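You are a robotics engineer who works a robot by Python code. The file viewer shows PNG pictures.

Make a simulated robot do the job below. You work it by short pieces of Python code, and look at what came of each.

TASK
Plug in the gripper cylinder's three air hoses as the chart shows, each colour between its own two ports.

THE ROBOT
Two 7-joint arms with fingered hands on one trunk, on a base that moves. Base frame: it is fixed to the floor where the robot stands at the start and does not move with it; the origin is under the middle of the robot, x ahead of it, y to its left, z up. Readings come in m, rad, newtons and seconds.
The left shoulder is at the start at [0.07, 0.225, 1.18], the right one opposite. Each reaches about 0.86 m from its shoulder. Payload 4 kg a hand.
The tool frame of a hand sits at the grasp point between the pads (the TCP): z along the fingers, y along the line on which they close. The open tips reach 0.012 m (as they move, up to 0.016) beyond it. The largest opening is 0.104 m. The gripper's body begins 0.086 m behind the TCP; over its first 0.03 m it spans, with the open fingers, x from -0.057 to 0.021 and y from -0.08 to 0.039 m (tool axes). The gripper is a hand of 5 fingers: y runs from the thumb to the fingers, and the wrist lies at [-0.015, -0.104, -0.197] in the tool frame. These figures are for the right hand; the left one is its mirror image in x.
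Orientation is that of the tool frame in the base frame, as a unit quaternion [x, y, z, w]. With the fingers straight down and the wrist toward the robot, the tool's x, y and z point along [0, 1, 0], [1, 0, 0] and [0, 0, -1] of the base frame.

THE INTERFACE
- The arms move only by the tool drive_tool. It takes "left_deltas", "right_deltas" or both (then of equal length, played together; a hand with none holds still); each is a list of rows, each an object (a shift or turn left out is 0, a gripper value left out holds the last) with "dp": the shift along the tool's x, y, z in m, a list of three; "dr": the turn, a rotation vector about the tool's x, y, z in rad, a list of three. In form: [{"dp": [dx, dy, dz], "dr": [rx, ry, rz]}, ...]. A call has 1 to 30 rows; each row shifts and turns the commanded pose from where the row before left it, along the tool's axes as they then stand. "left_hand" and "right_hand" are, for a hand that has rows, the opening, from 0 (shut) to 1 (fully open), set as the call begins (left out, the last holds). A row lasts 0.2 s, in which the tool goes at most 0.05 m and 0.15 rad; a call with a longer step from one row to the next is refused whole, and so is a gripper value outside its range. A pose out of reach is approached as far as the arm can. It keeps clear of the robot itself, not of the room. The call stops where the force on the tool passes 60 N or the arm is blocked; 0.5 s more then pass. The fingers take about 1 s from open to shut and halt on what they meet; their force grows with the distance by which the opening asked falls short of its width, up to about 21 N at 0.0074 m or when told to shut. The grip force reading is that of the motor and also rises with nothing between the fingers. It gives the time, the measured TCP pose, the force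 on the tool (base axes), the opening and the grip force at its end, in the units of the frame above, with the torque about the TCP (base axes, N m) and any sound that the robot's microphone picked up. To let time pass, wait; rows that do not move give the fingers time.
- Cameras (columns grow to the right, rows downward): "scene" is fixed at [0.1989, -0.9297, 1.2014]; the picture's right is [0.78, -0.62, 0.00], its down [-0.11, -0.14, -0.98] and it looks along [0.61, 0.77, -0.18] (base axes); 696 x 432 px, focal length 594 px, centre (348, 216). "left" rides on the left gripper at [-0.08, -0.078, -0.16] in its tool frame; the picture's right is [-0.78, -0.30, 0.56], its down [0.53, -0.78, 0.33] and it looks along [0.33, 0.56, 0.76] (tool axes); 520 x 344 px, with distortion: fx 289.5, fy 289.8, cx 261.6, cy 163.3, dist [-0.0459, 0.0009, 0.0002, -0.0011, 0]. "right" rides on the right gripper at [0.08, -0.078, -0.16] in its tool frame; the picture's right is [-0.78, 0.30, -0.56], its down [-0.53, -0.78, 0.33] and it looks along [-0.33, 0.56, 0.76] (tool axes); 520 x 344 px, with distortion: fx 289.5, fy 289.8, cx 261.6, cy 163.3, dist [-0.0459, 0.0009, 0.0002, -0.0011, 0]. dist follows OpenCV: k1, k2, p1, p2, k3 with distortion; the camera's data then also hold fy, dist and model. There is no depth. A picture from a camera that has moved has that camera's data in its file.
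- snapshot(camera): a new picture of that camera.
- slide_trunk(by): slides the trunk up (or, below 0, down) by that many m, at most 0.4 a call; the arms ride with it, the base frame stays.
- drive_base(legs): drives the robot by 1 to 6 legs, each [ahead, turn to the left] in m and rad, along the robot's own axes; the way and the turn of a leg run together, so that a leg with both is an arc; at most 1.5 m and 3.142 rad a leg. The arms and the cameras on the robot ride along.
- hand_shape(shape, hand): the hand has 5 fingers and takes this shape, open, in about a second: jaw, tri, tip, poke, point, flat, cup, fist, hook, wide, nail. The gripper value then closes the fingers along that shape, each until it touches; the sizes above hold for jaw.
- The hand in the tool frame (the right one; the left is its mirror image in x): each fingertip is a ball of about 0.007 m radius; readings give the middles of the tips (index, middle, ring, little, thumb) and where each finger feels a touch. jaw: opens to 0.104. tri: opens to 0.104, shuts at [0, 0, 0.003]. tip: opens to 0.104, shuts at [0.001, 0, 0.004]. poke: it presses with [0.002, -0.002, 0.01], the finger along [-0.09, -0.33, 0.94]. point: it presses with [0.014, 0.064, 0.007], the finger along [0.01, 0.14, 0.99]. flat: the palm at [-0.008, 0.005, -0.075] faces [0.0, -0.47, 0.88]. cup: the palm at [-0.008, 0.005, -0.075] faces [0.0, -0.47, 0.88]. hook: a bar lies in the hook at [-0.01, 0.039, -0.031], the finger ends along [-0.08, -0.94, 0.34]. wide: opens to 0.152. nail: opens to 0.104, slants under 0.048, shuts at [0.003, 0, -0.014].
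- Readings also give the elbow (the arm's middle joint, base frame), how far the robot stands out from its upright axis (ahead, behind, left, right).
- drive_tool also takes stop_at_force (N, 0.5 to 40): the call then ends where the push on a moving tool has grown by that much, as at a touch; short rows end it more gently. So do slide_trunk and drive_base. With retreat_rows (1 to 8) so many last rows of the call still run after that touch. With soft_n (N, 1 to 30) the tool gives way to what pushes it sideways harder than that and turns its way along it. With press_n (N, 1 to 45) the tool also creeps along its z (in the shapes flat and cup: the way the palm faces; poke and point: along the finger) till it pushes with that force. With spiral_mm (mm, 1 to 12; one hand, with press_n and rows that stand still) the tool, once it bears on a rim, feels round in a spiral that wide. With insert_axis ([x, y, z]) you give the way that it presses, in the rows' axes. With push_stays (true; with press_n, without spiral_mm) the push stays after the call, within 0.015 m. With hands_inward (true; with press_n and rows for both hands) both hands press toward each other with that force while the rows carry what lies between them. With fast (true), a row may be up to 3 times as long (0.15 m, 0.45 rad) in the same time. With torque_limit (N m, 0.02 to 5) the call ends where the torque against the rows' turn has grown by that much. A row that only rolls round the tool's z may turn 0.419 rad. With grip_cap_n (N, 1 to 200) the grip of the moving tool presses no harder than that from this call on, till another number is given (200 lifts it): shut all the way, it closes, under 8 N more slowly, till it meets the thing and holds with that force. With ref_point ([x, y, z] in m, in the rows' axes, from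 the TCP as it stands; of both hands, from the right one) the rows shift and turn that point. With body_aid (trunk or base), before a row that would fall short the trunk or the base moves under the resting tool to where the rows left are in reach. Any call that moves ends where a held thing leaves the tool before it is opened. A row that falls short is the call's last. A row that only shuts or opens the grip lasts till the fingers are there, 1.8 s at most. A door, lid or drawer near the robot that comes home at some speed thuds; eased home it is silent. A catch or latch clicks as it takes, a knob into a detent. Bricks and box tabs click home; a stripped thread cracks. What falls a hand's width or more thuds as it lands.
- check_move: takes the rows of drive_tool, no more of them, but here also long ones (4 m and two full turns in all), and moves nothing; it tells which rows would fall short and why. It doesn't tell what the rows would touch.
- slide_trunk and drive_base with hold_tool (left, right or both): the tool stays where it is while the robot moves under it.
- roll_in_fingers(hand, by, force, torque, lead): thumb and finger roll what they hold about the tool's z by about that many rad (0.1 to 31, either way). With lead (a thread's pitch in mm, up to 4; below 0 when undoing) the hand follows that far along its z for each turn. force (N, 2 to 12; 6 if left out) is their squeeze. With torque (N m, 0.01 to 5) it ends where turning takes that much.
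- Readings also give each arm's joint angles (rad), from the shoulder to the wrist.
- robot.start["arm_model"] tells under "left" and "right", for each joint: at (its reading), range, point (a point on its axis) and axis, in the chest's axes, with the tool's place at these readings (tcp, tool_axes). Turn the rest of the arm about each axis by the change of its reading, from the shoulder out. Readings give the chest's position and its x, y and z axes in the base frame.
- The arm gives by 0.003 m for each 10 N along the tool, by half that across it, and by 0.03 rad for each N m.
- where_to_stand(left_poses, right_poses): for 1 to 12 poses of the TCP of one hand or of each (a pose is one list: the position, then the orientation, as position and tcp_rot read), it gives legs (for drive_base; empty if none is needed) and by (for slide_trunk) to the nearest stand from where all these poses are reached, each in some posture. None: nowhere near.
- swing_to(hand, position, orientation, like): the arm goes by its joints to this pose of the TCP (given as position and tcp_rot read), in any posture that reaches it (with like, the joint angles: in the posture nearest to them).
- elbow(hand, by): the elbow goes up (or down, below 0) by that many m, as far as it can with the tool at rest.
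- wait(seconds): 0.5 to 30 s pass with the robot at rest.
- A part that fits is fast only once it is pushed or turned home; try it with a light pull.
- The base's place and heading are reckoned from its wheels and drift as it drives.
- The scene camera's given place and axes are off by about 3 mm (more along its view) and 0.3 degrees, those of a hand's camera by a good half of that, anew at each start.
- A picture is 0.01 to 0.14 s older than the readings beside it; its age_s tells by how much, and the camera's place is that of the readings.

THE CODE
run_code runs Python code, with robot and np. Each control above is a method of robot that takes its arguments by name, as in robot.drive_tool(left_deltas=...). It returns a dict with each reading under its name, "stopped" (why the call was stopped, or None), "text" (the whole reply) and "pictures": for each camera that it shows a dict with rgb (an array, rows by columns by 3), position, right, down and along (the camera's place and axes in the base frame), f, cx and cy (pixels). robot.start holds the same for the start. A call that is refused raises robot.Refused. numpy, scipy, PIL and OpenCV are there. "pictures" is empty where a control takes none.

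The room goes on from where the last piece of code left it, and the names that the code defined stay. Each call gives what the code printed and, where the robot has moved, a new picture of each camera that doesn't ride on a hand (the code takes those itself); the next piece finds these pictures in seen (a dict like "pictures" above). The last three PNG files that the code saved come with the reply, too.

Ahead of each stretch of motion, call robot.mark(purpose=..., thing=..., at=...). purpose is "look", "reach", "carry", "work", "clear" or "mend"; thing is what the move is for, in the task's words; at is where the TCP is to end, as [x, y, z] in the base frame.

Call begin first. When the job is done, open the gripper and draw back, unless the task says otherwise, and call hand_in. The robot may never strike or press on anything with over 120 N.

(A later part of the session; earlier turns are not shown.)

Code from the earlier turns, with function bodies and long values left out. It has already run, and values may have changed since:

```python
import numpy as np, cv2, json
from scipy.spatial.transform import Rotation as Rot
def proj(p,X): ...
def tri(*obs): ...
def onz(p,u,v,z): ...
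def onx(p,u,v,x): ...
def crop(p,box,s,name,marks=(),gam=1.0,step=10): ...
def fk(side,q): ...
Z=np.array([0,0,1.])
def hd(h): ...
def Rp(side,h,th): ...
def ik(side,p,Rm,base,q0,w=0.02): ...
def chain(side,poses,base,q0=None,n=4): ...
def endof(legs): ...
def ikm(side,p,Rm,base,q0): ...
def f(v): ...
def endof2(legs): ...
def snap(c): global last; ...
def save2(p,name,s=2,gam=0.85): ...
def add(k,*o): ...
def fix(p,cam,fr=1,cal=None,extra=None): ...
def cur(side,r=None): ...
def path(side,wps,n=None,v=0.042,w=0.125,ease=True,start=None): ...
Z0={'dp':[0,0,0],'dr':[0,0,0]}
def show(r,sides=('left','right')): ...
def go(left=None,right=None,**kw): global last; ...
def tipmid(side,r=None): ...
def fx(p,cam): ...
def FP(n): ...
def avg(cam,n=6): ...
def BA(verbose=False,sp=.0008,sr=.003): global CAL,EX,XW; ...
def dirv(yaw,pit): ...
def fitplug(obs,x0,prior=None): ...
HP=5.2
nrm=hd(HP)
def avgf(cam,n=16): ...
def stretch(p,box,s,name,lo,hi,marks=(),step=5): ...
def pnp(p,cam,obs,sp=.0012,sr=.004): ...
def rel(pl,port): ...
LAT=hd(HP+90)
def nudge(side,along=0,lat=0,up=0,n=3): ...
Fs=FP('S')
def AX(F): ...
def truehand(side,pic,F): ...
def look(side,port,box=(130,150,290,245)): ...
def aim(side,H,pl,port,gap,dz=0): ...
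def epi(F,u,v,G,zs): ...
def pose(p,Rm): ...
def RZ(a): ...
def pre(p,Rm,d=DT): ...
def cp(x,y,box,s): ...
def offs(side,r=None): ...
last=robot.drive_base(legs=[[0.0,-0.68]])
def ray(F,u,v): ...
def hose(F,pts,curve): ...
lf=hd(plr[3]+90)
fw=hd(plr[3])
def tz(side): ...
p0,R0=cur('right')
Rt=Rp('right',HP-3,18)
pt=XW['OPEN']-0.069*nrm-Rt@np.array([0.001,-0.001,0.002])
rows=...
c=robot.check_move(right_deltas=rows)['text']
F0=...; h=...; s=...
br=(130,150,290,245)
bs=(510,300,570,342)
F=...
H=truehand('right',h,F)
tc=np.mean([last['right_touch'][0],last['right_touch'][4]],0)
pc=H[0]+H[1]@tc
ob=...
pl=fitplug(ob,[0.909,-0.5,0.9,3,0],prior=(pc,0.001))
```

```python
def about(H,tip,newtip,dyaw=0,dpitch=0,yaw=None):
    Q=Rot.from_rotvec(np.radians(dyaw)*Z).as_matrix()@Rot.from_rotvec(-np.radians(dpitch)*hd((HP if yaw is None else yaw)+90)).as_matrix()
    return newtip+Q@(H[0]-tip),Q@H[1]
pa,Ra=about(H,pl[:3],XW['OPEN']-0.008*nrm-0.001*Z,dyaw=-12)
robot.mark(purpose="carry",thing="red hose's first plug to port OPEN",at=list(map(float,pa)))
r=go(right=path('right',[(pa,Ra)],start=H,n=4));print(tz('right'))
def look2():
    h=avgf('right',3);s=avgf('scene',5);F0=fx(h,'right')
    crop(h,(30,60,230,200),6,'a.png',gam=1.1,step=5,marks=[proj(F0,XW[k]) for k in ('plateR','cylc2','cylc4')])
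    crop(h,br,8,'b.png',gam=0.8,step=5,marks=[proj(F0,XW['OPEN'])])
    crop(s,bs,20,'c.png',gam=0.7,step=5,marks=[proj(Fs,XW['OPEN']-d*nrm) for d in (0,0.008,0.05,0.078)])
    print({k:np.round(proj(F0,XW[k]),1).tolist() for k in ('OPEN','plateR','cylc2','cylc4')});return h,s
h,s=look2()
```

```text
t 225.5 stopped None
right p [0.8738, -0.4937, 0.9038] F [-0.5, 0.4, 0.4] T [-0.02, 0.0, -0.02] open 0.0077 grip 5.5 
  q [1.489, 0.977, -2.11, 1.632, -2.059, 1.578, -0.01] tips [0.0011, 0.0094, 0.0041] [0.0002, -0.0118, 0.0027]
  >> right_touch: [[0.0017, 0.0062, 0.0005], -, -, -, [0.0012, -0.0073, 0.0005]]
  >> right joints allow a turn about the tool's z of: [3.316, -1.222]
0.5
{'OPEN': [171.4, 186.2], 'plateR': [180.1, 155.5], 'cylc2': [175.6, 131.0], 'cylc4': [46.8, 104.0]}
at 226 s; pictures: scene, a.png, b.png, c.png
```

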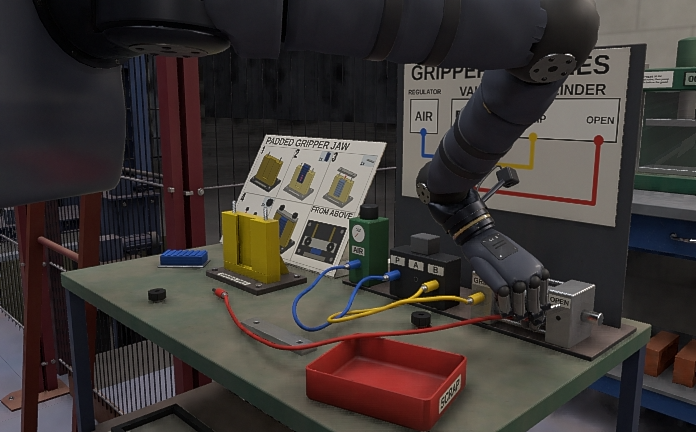

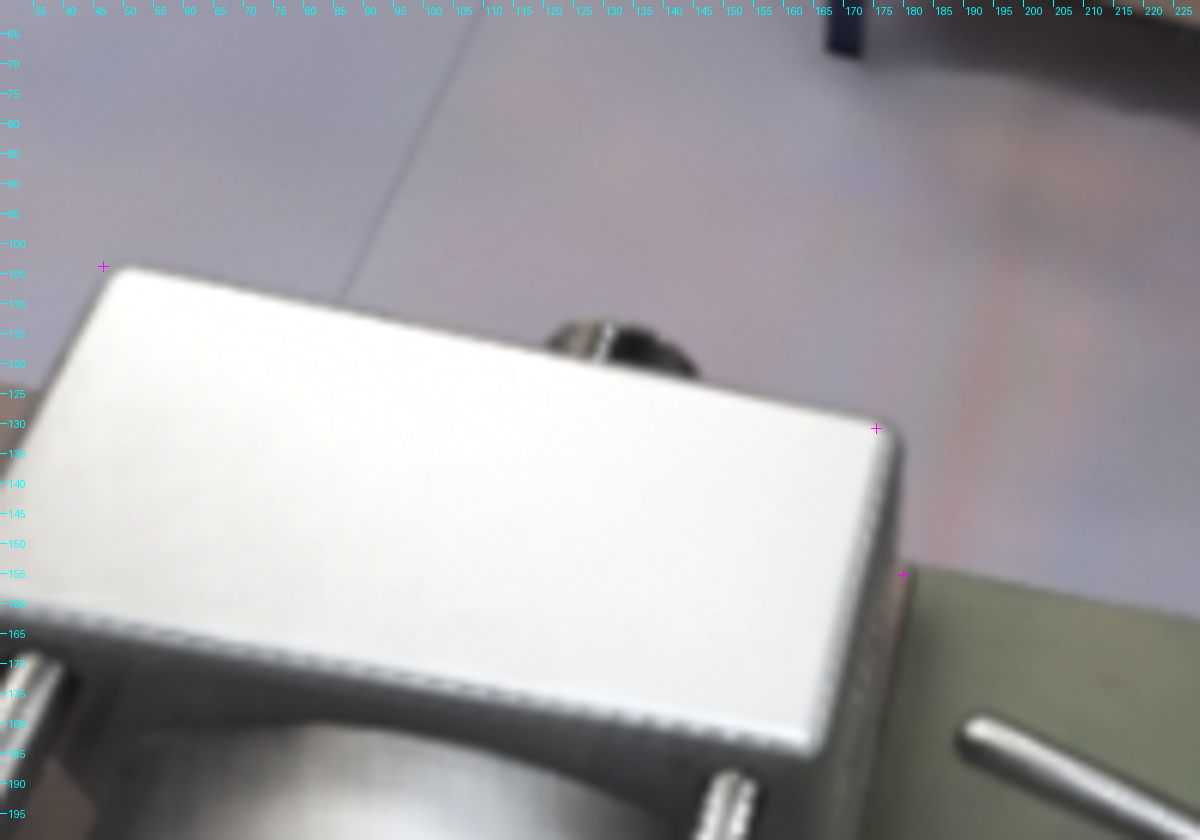

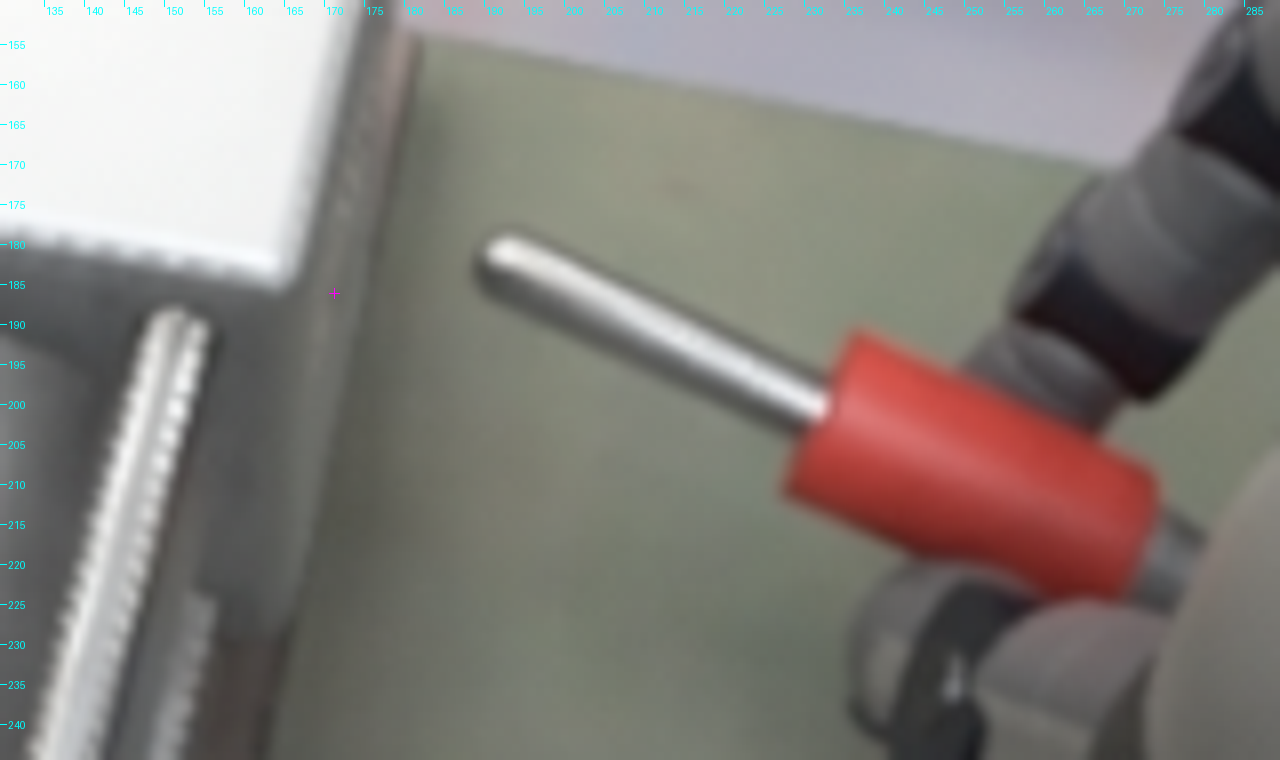

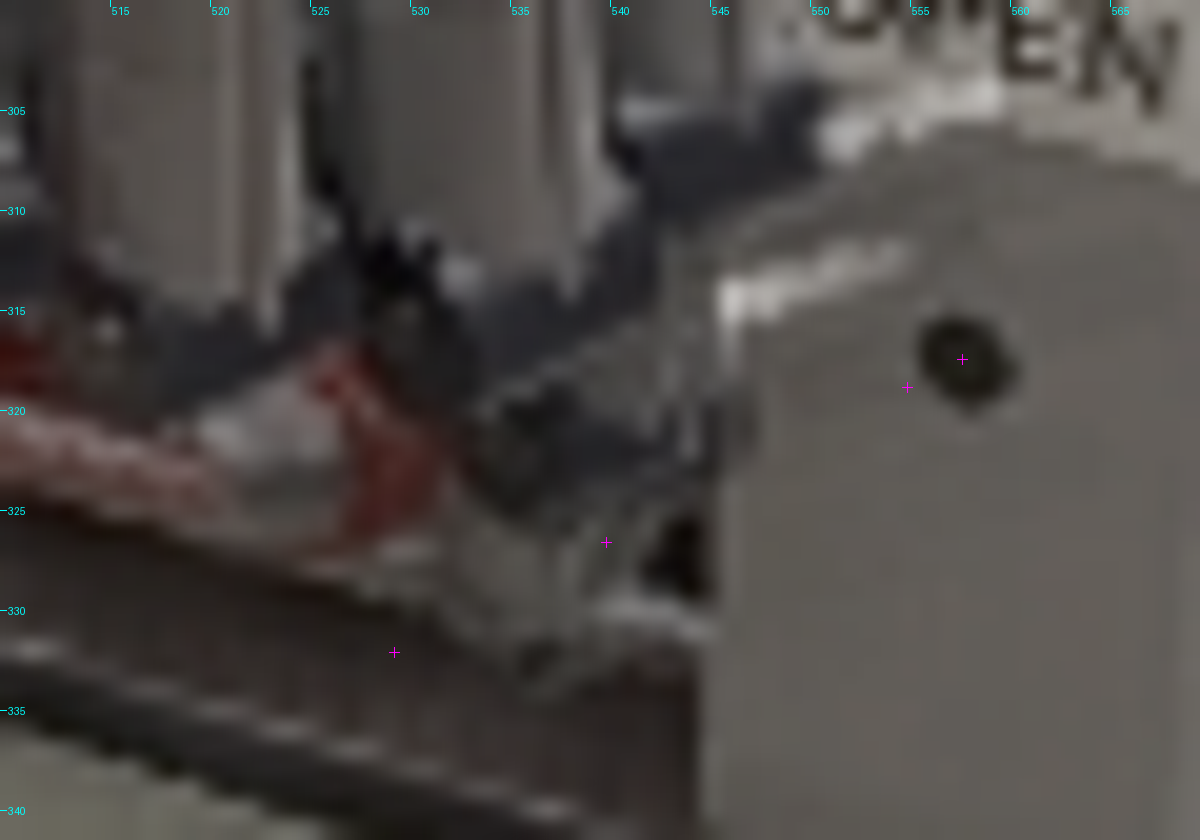

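```python
a=s['rgb'].astype(float)
sub=a[298:330,535:568].mean(2)
im=np.clip((sub-25)/(95-25),0,1)*255
crop(np.repeat(np.pad(im,((298,0),(535,0)))[...,None],3,2).astype(np.uint8),(535,298,568,330),30,'a.png',step=2)
np.set_printoptions(linewidth=200);print(np.round(a[305:319,543:561].mean(2)).astype(int))
```

```text
[[ 70  53  44  41  49  26  20  20  56  98 103 116 125 140 137 139 138  95]
 [ 32  26  23  26  36  21  17  40 113 142 127  85 131  91  64  62  63  62]
 [ 19  19  20  20  20  19  16  33  97 126  74  54  67  60  60  60  57  52]
 [ 20  20  20  19  18  19  19  23  50  66  54  56  54  55  52  54  57  58]
 [ 18  19  18  20  21  26  33  44  57  53  55  49  48  50  51  54  59  57]
 [ 17  19  24  32  41  54  57  56  48  46  48  48  50  54  55  54  57  57]
 [ 28  24  37  46  60  49  44  43  47  50  51  52  54  53  51  49  60  63]
 [ 42  39  44  55  48  47  48  51  79  88  72  89  69  54  53  54  57  63]
 [ 42  37  38  64  66  91  96  91 116 101  92  81  63  53  57  58  57  58]
 [ 43  45  56 155 138 142 122 109  92  76  60  55  53  56  58  60  59  57]
 [ 47  44  55 157 117 126  75  61  56  56  56  57  58  64  46  54  60  61]
 [ 47  57  53 100  56  58  53  54  56  55  53  54  54  22   8  13  31  64]
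 [ 51  45  49  79  51  52  54  51  50  50  52  55  49  11  13  13  14  47]
 [ 60  47  47  65  51  52  49  48  51  52  55  56  58  15  11  14  10  24]]
at 226 s; pictures: a.png
```

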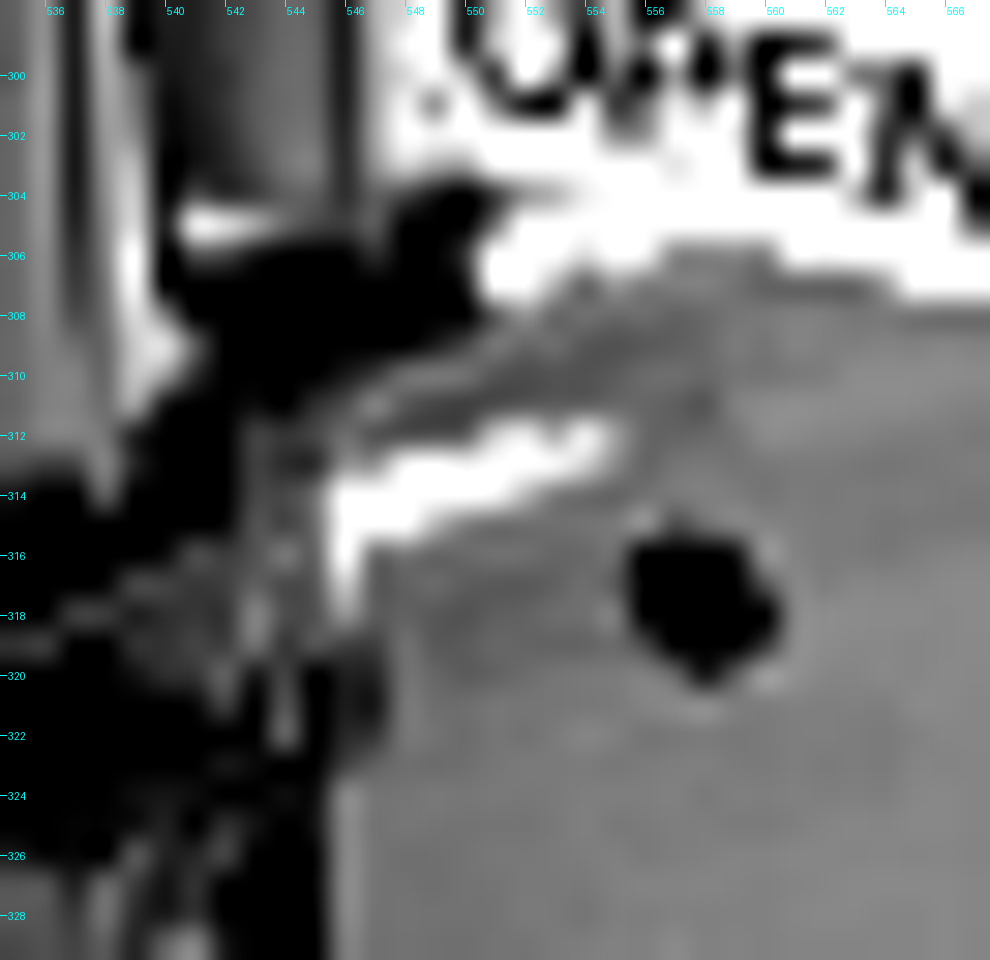

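```python
F=pnp(h,'right',[('OPEN',172.8,184.8,1.5),('plateR',181.8,154.0,.7),('cylc4',48.8,102.8,1.),('cylc2',177.3,129.6,1.)],sp=.002,sr=.003)
H=truehand('right',h,F);tc=np.mean([last['right_touch'][0],last['right_touch'][4]],0);pc=H[0]+H[1]@tc;print(H[0],pc)
ob=[(F,0,*cp(474,255,br,8),.6,.3),(F,0.030,*cp(818,411,br,8),.6,.3),(F,0.058,*cp(1140,537,br,8),.8,.6),(Fs,0.0645,*cp(275,452,bs,20),1.5,.5),(Fs,0.0,558,311.2,1.5,.5),(Fs,0.016,548,314.0,5,.5)]
pl=fitplug(ob,[0.92,-0.5,0.9,-8,5],prior=(pc,0.002));rel(pl,'OPEN');print(proj(Fs,pl[:3]), (pl[:3]-pc)@dirv(*pl[3:]))
```

```text
pnp [-0.0008  0.0007 -0.0002 -0.001  -0.001   0.0001] res [ 0.1 -0.  -0.5  0.5  0.1 -0.3  0.2 -0.1]
[ 0.8746 -0.4927  0.9033] [ 0.8762 -0.4924  0.9032]
tip [ 0.9197 -0.4975  0.9101] yaw -8.7 pitch 2.9 res [ 0.1  0.7 -0.1 -1.7  0.9  1.7 -1.6 -0.2 -2.4  0.2 -0.4 -0.6  0.  -0.8 -2.3]
tip rel: along -9.4 lat 0.6 up 10.0 mm; yaw err -13.9 pitch 2.9
[554.4796 312.222 ] 0.04408113691498764
at 226 s; pictures: none, as the robot has not moved
```

```python
pa,Ra=about(H,pl[:3],XW['OPEN']-0.004*nrm-0.001*Z+0.0008*LAT,dyaw=3,dpitch=-1.5)
robot.mark(purpose="carry",thing="red hose's first plug to port OPEN",at=list(map(float,pa)))
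r=go(right=path('right',[(pa,Ra)],start=H,n=3,ease=False));print(tz('right'))
h,s=look2()
```

```text
t 227.4 stopped None
right p [0.8792, -0.4933, 0.892] F [-1.0, -0.1, -0.2] T [0.01, -0.04, -0.04] open 0.0025 grip 8.5 
  q [1.473, 0.97, -2.117, 1.6, -2.075, 1.538, -0.072] tips [0.0019, 0.0055, 0.0041] [0.0015, -0.0082, 0.0017]
  >> right_touch: [[0.0042, 0.0067, -0.0118], -, -, -, [0.0006, -0.0064, -0.0091]]
  >> right joints allow a turn about the tool's z of: [3.491, -1.047]
-10.450000000000001
{'OPEN': [180.8, 178.7], 'plateR': [189.3, 149.1], 'cylc2': [190.0, 120.6], 'cylc4': [58.0, 84.0]}
at 227 s; pictures: scene, a.png, b.png, c.png
```

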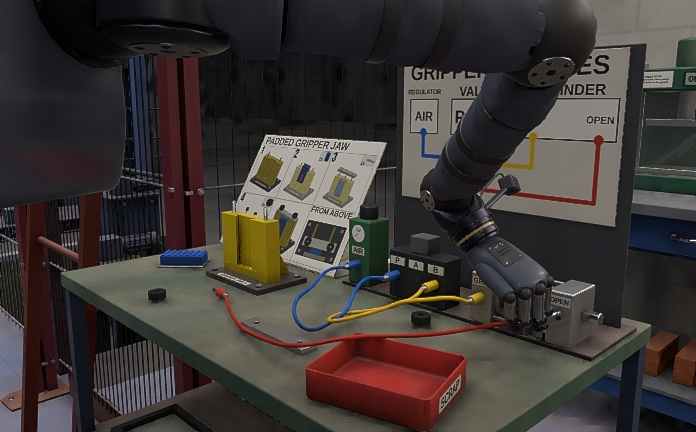

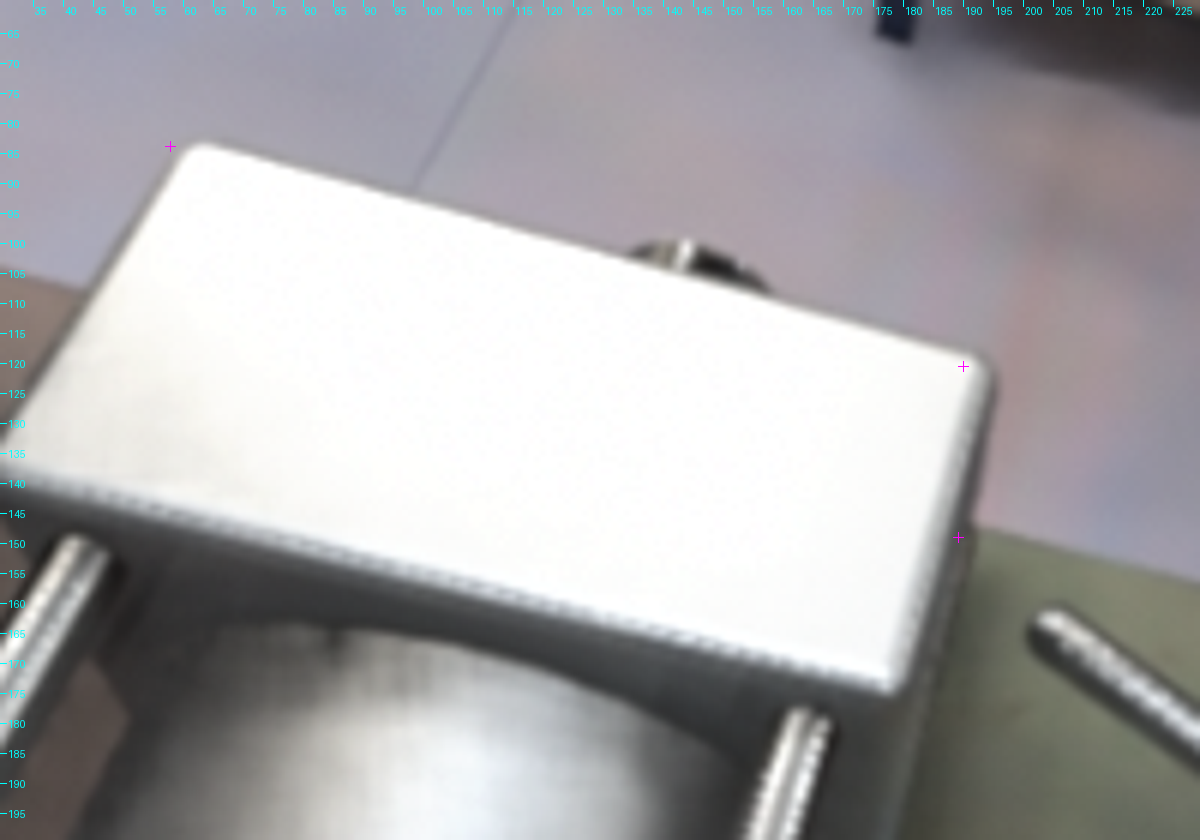

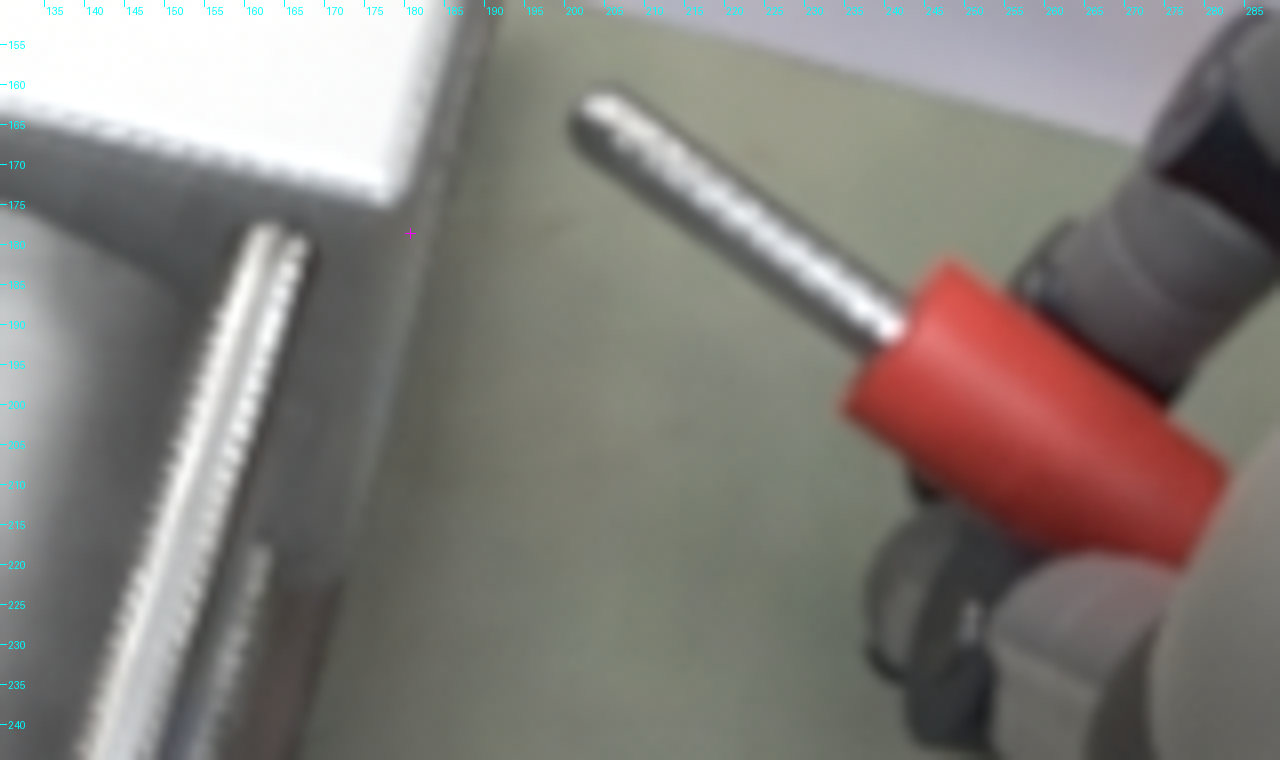

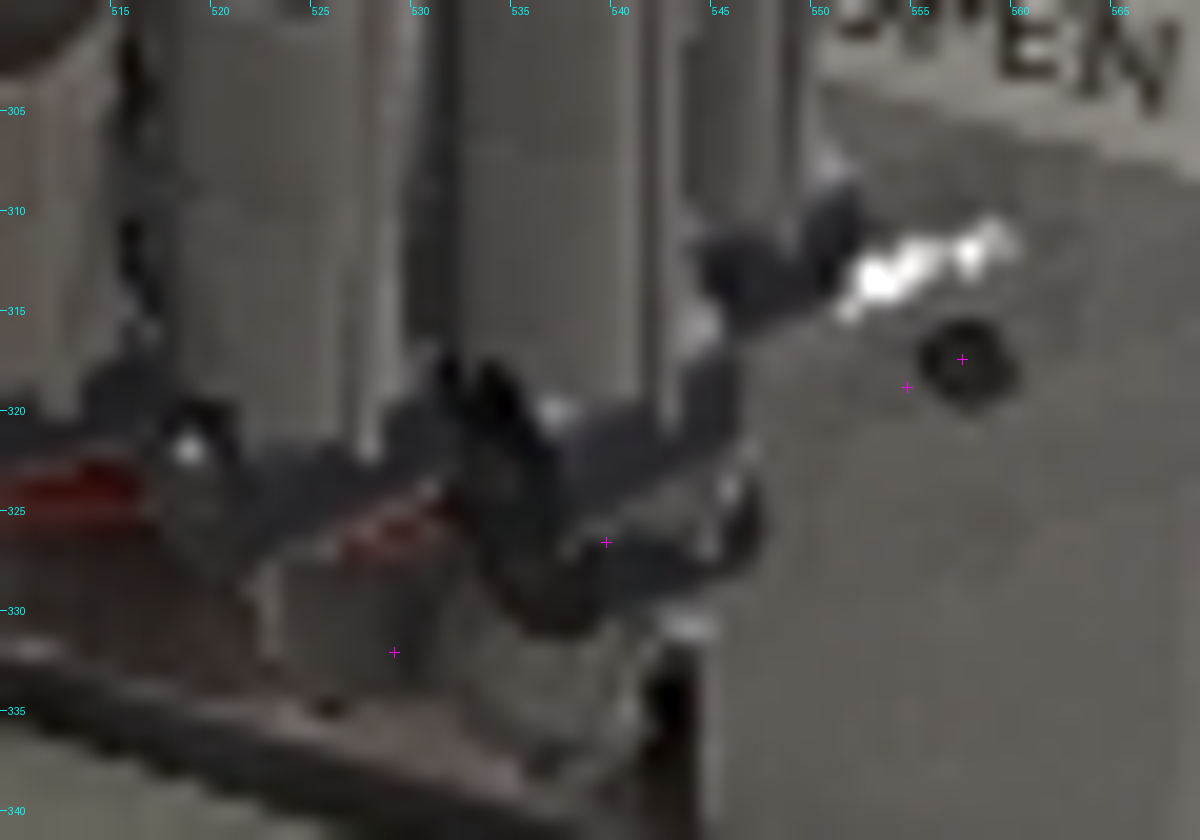

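```python
F=pnp(h,'right',[('plateR',191.5,147.0,1.),('cylc4',60.5,82.5,1.),('cylc2',192.7,118.6,1.)],sp=.002,sr=.003)
H=truehand('right',h,F);tc=np.mean([last['right_touch'][0],last['right_touch'][4]],0);pc=H[0]+H[1]@tc;print(H[0],pc)
ob=[(F,0,*cp(574,103,br,8),.6,.3),(F,0.030,*cp(893,331,br,8),.6,.3),(F,0.058,*cp(1177,548,br,8),.8,.8),(Fs,0.0,561.5,311.3,1.5,.5),(Fs,0.014,553.5,313.9,5,.5)]
pl=fitplug(ob,[0.92,-0.5,0.9,-15,5],prior=(pc,0.002));rel(pl,'OPEN');print(proj(Fs,pl[:3]), (pl[:3]-pc)@dirv(*pl[3:]), H[1].T@(pl[:3]-0.046*dirv(*pl[3:])-H[0]),proj(Fs,pl[:3]-0.058*dirv(*pl[3:])))
last=robot.wait(seconds=0.5);show(last,['right'])
h2=snap('right');crop(h2,br,8,'b.png',gam=0.8,step=5,marks=[cp(574,103,br,8),cp(893,331,br,8)])
```

```text
pnp [-0.0013  0.0009 -0.0001 -0.0011 -0.0009  0.0003] res [-0.5  0.8  0.3 -0.4 -0.1  0.1]
[ 0.8802 -0.4921  0.8911] [ 0.8795 -0.4921  0.9018]
tip [ 0.9211 -0.5045  0.9122] yaw -16.0 pitch 7.9 res [-0.5 -0.5 -0.1  0.9  1.2 -1.  -1.3 -0.  -0.4 -0.2  0.4  0.1 -2.1]
tip rel: along -8.7 lat -6.5 up 12.1 mm; yaw err -21.2 pitch 7.9
[559.649  311.9232] 0.04436687715808572 [ 0.0014  0.0003 -0.015 ] [525.7639 323.2657]
t 227.9 stopped None
right p [0.8791, -0.4934, 0.8923] F [-0.3, 0.6, 0.2] T [0.01, -0.02, -0.03] open 0.0031 grip 8.6 
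  q [1.473, 0.97, -2.117, 1.602, -2.075, 1.538, -0.072] tips [0.0019, 0.0038, 0.0028] [0.0009, -0.0065, 0.0024]
  >> left_mean force: [0.23, -0.22, 0.33]
  >> right_mean force: [-0.04, -0.29, -0.07]
  >> right_touch: [[0.0039, 0.0079, -0.0124], -, -, -, -]
at 228 s; pictures: scene, b.png
```

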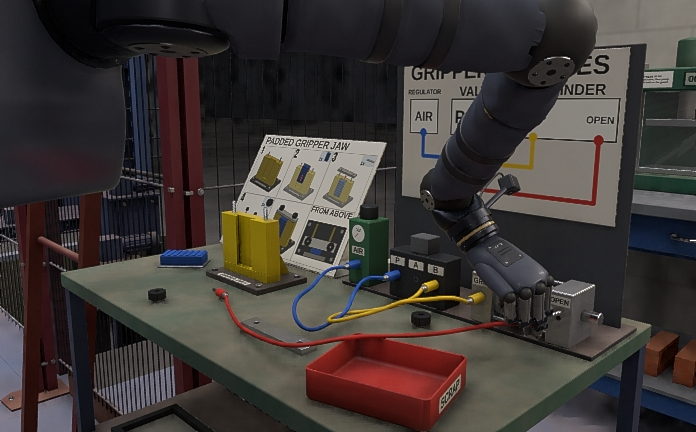

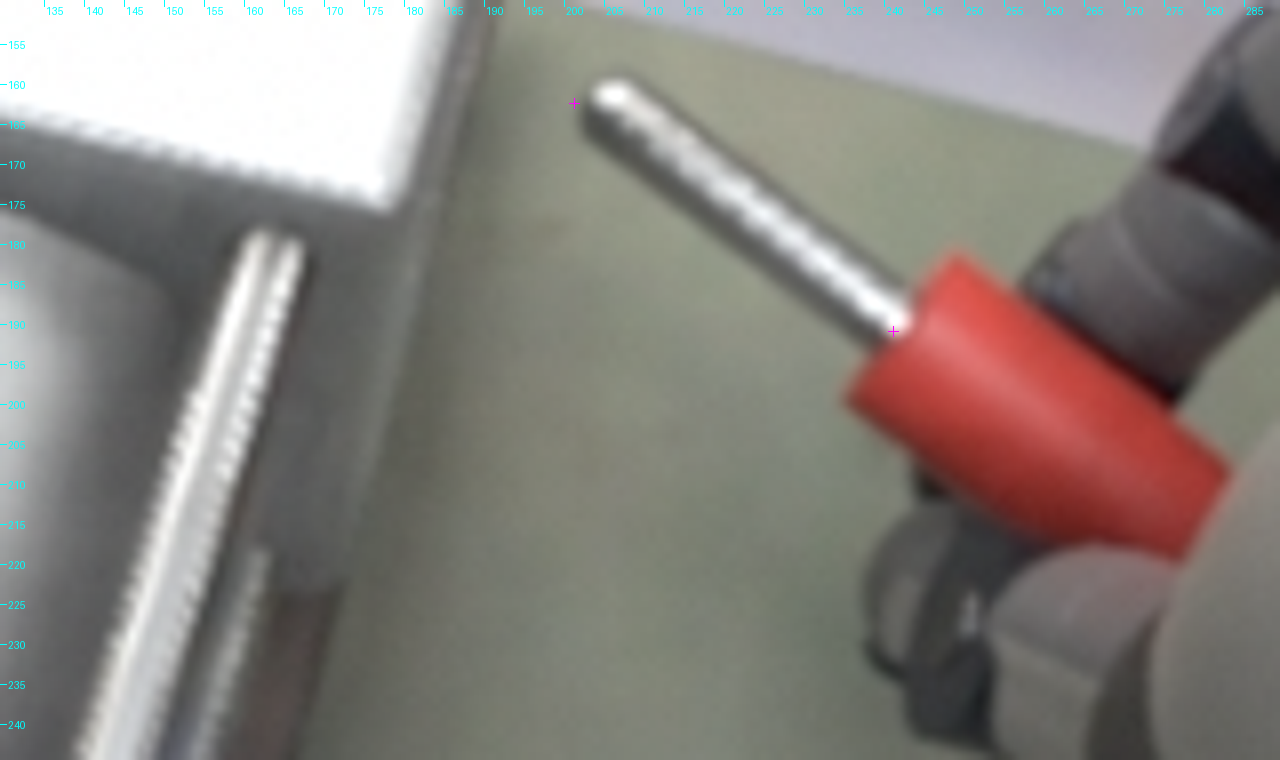

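```python
Rg=Rp('right',-9,9)@Rot.from_rotvec([np.radians(-2),0,0]).as_matrix()
p0,R0=cur('right');pg=np.array([0.862,-0.494,0.868])
robot.mark(purpose="mend",thing="red hose's first plug",at=[0.862,-0.494,0.862])
r=go(right=path('right',[(p0+[-0.011,0,-0.006],None),(pg,Rg)],n=5))
r=go(right=nudge('right',0,0,-9,5),stop_at_force=2.0)
h=avgf('right',2);s=avgf('scene',3)
crop(h,br,8,'b.png',gam=0.8,step=5);crop(s,(490,315,570,375),14,'c.png',gam=0.7,step=5)
```

```text
t 229.3 stopped None
right p [0.8626, -0.4936, 0.8691] F [-0.1, 0.2, -0.3] T [-0.01, -0.01, 0.0] open 0.0025 grip 8.4 
  q [1.419, 0.918, -2.1, 1.501, -1.953, 1.55, -0.154] tips [0.0019, 0.0038, 0.0028] [0.0, -0.0064, 0.0015]
  >> right_touch: [[0.0025, 0.0075, -0.0129], -, -, -, -]
  >> right joints allow a turn about the tool's z of: [3.491, -1.396]
t 231.0 stopped stopped in row 5 (right hand): the force on the tool changed by as much as was asked; the commanded pose now lies on the row's line, as far along as the tool got
right p [0.8622, -0.4941, 0.8612] F [0.0, -0.3, 0.4] T [-0.01, 0.01, -0.02] open 0.0013 grip 9.9 
  q [1.401, 0.909, -2.101, 1.485, -1.957, 1.536, -0.152] tips [0.0018, 0.0054, 0.0026] [0.0, -0.0064, 0.0015]
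  >> right_touch: [[0.004, 0.0078, -0.0122], -, -, -, -]
  >> right joints allow a turn about the tool's z of: [3.491, -1.396]
  >> stopped in row 5 (right hand): the force on the tool changed by as much as was asked; the commanded pose now lies on the row's line, as far along as the tool got
at 231 s; pictures: scene, b.png, c.png
```

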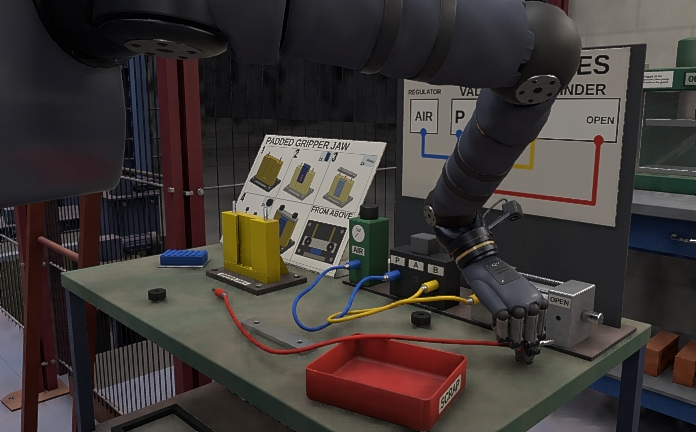

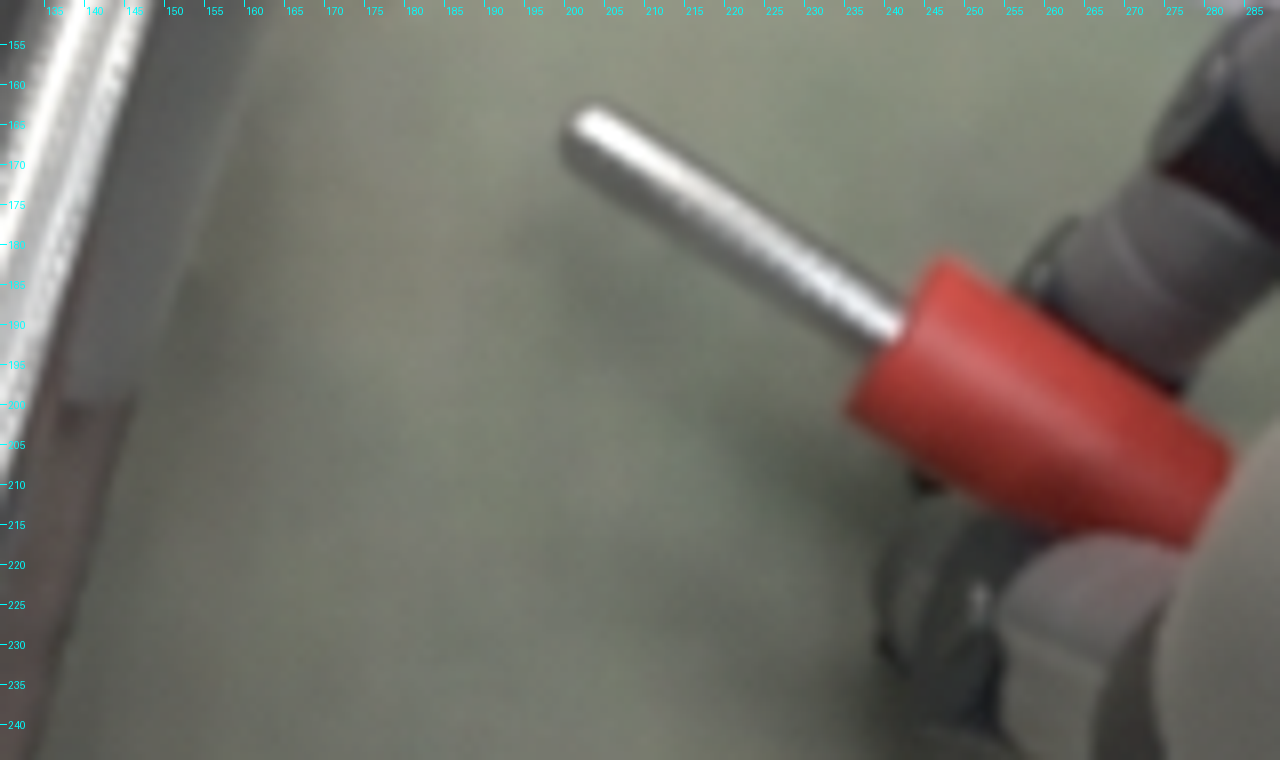

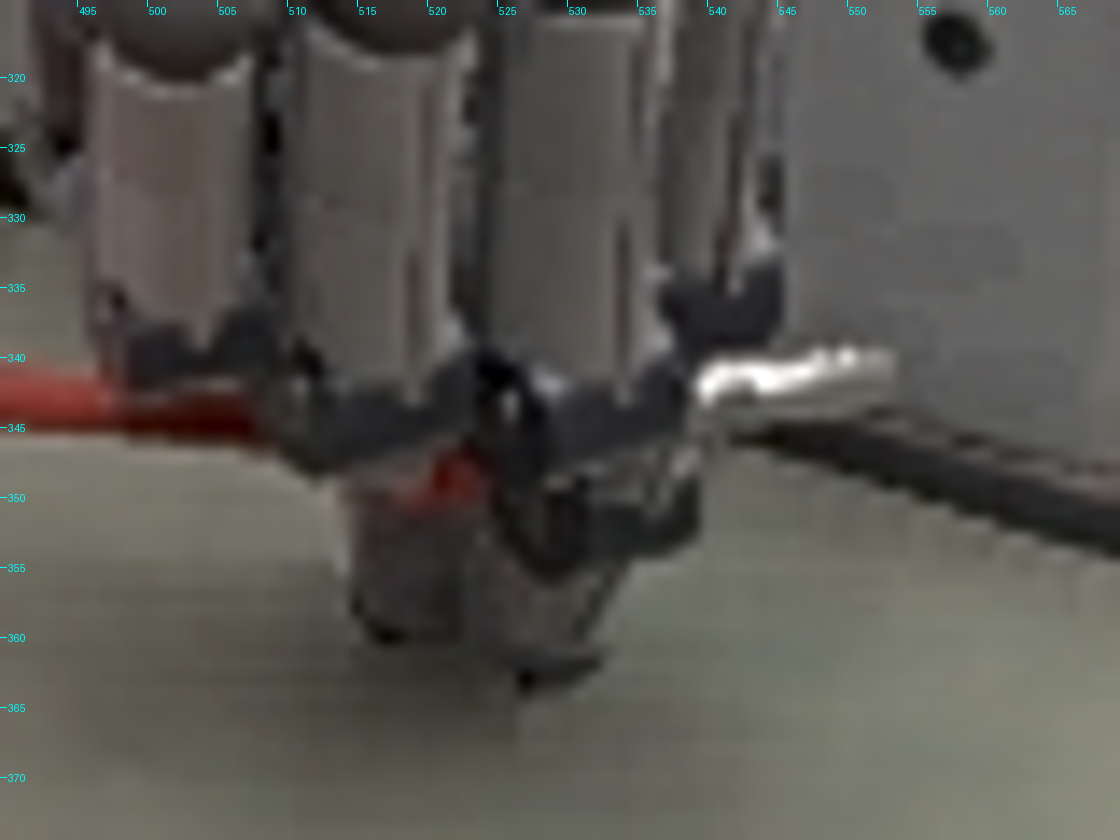

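```python
r=go(right=nudge('right',0,0,1.5,1)+[Z0]*2,right_hand=0.175)
h=avgf('right',3);s=avgf('scene',4)
crop(h,br,8,'b.png',gam=0.8,step=5);crop(s,(490,315,570,375),14,'c.png',gam=0.7,step=5)
```

```text
t 232.1 stopped None
right p [0.8614, -0.4946, 0.8625] F [0.0, -0.1, 0.0] T [0.0, 0.01, 0.01] open 0.0202 grip 0.2 
  q [1.403, 0.913, -2.101, 1.491, -1.958, 1.536, -0.15] tips [0.0005, 0.0161, 0.0029] [-0.0003, -0.017, 0.0023]
  >> left_mean force: [0.12, 0.03, -0.13]
  >> right_mean force: [-0.26, -0.13, -0.06]
  >> right joints allow a turn about the tool's z of: [3.491, -1.396]
at 232 s; pictures: scene, b.png, c.png
```

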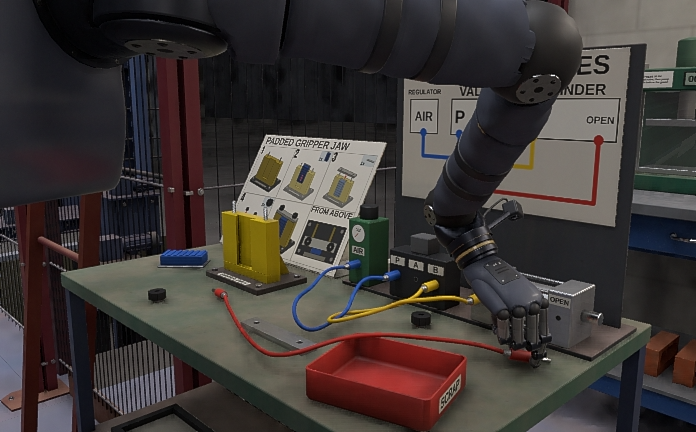

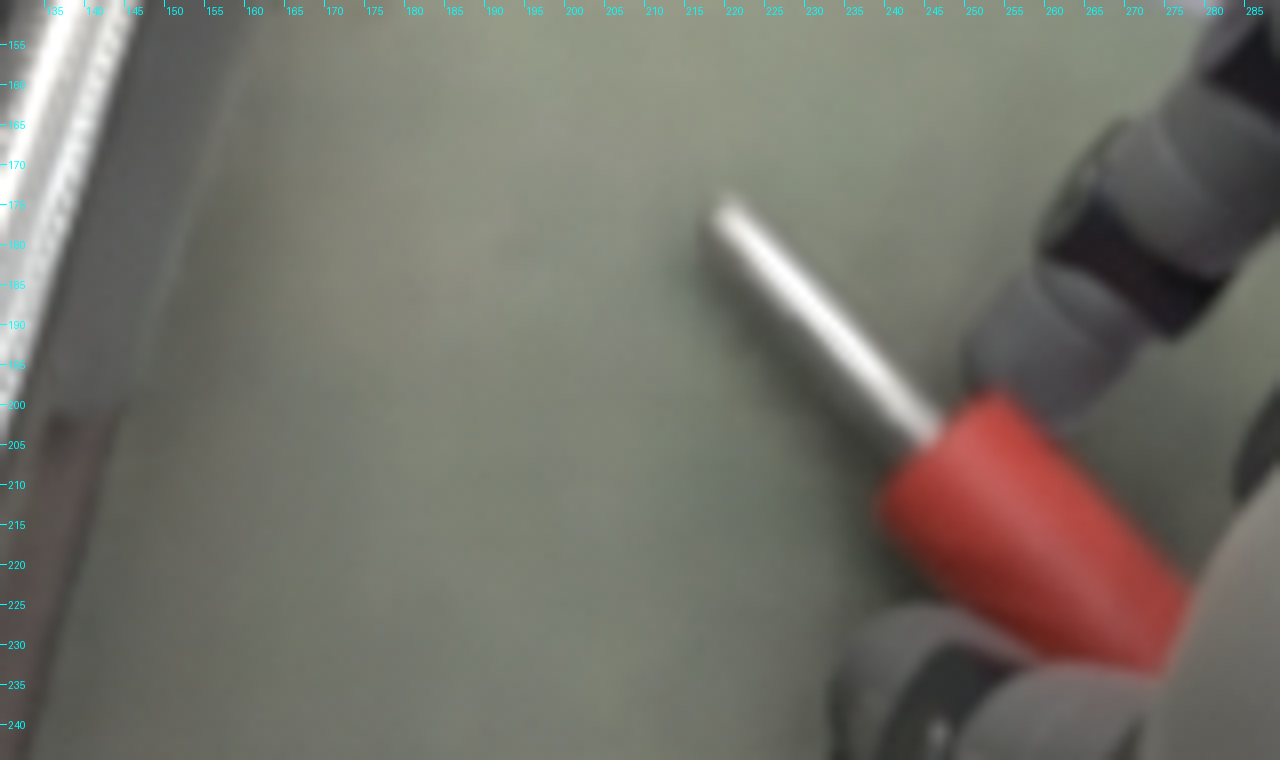

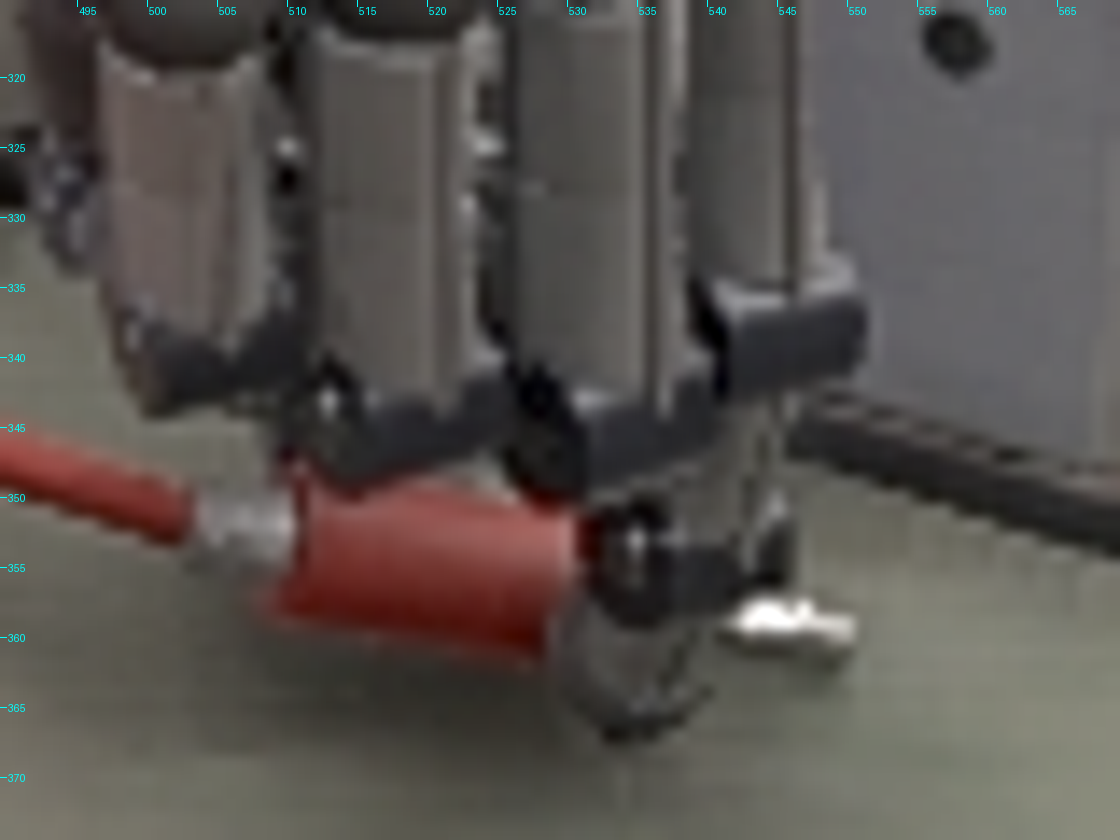

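```python
b3=(490,315,570,375);F0=fx(h,'right')
crop(h,(30,30,230,220),5,'a.png',gam=1.1,step=5,marks=[proj(F0,XW[k]) for k in ('plateR','cylc2','cylc4')])
print({k:np.round(proj(F0,XW[k]),1).tolist() for k in ('plateR','cylc2','cylc4')})
F=fix(h,'right',extra=np.array([-0.001,0.0008,-0.0002,-0.001,-0.0008,0.0002]))
ob=[(F,0,*cp(710,211,br,8),1.5,.5),(F,0.030,*cp(935,445,br,8),.6,.3),(F,0.058,*cp(1135,653,br,8),10,.5),(Fs,0.0,*cp(858,632,b3,14),.6,.4),(Fs,0.03,*cp(560,585,b3,14),.8,.4),(Fs,0.058,*cp(290,545,b3,14),.6,.4)]
pl=fitplug(ob,[0.89,-0.52,0.855,-35,-8]);d=dirv(*pl[3:]);print('pinch',pl[:3]-0.048*d)
H=truehand('right',h,F);tips=np.array([[0.0005,0.0163,0.0039],[0,-0.0172,0.0030]]);tw=H[0]+tips@H[1].T
for t in tw: print(t,'behind %.1f left %.1f up %.1f'%((pl[:3]-t)@d*1e3,(t-pl[:3])@hd(pl[3]+90)*1e3,(t-pl[:3])@np.cross(d,hd(pl[3]+90))*1e3), proj(Fs,t))
```

```text
{'plateR': [166.7, 117.8], 'cylc2': [181.7, 68.1], 'cylc4': [-2.4, -0.3]}
tip [ 0.89   -0.5162  0.8547] yaw -36.4 pitch -10.0 res [ 0.7  0.2 -1.6  0.2 -0.7 -0.   1.5  0.2  1.2 -0.   0.4  0.2]
pinch [ 0.852  -0.4882  0.863 ]
[ 0.8606 -0.5099  0.8585] behind 27.7 left -12.4 up -1.0 [535.0912 361.2703]
[ 0.8653 -0.4767  0.8582] behind 43.3 left 17.1 up -4.1 [516.21   352.5286]
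at 232 s; pictures: a.png
```

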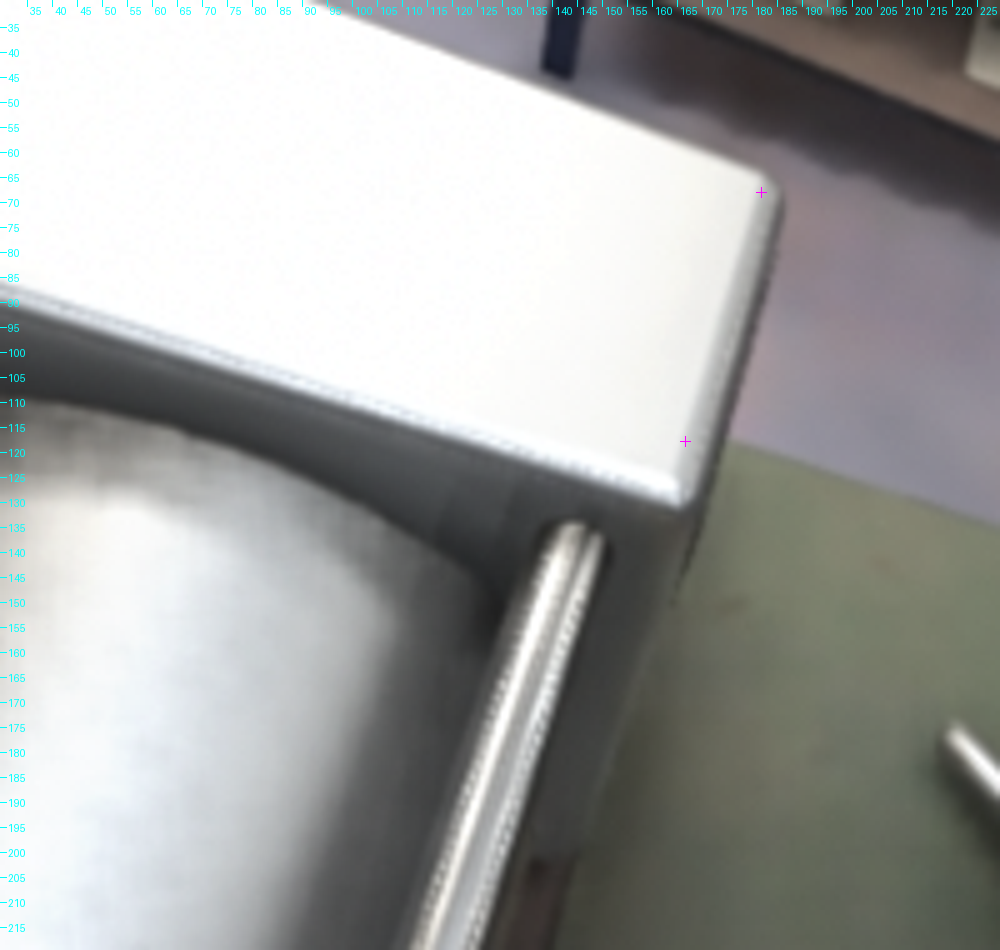

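```python
TIPS=np.array([[0.0008,0.0185,0.0041],[0.0002,-0.0195,0.0032]]);MID=TIPS.mean(0)
Rg=Rp('right',-38,8)@Rot.from_rotvec([np.radians(-1.5),0,0]).as_matrix()
pin=pl[:3]-0.048*d-0.001*hd(pl[3]+90)-0.001*Z;pg=pin-Rg@MID
robot.mark(purpose="mend",thing="red hose's first plug",at=list(map(float,pg)))
r=go(right=path('right',[(pg,Rg)],start=H,n=5),right_hand=0.22)
h=avgf('right',4);s=avgf('scene',6)
crop(h,br,8,'b.png',gam=0.8,step=5);crop(s,(490,325,570,375),15,'c.png',gam=0.7,step=5)
```

```text
t 233.8 stopped None
right p [0.8493, -0.4901, 0.8662] F [-0.5, 0.7, 0.0] T [0.02, -0.01, 0.0] open 0.0221 grip 0.1 
  q [1.344, 0.857, -1.974, 1.265, -1.656, 1.655, 0.07] tips [0.0008, 0.0191, 0.0039] [-0.0003, -0.0194, 0.0029]
  >> right joints allow a turn about the tool's z of: [2.793, -2.094]
at 234 s; pictures: scene, b.png, c.png
```

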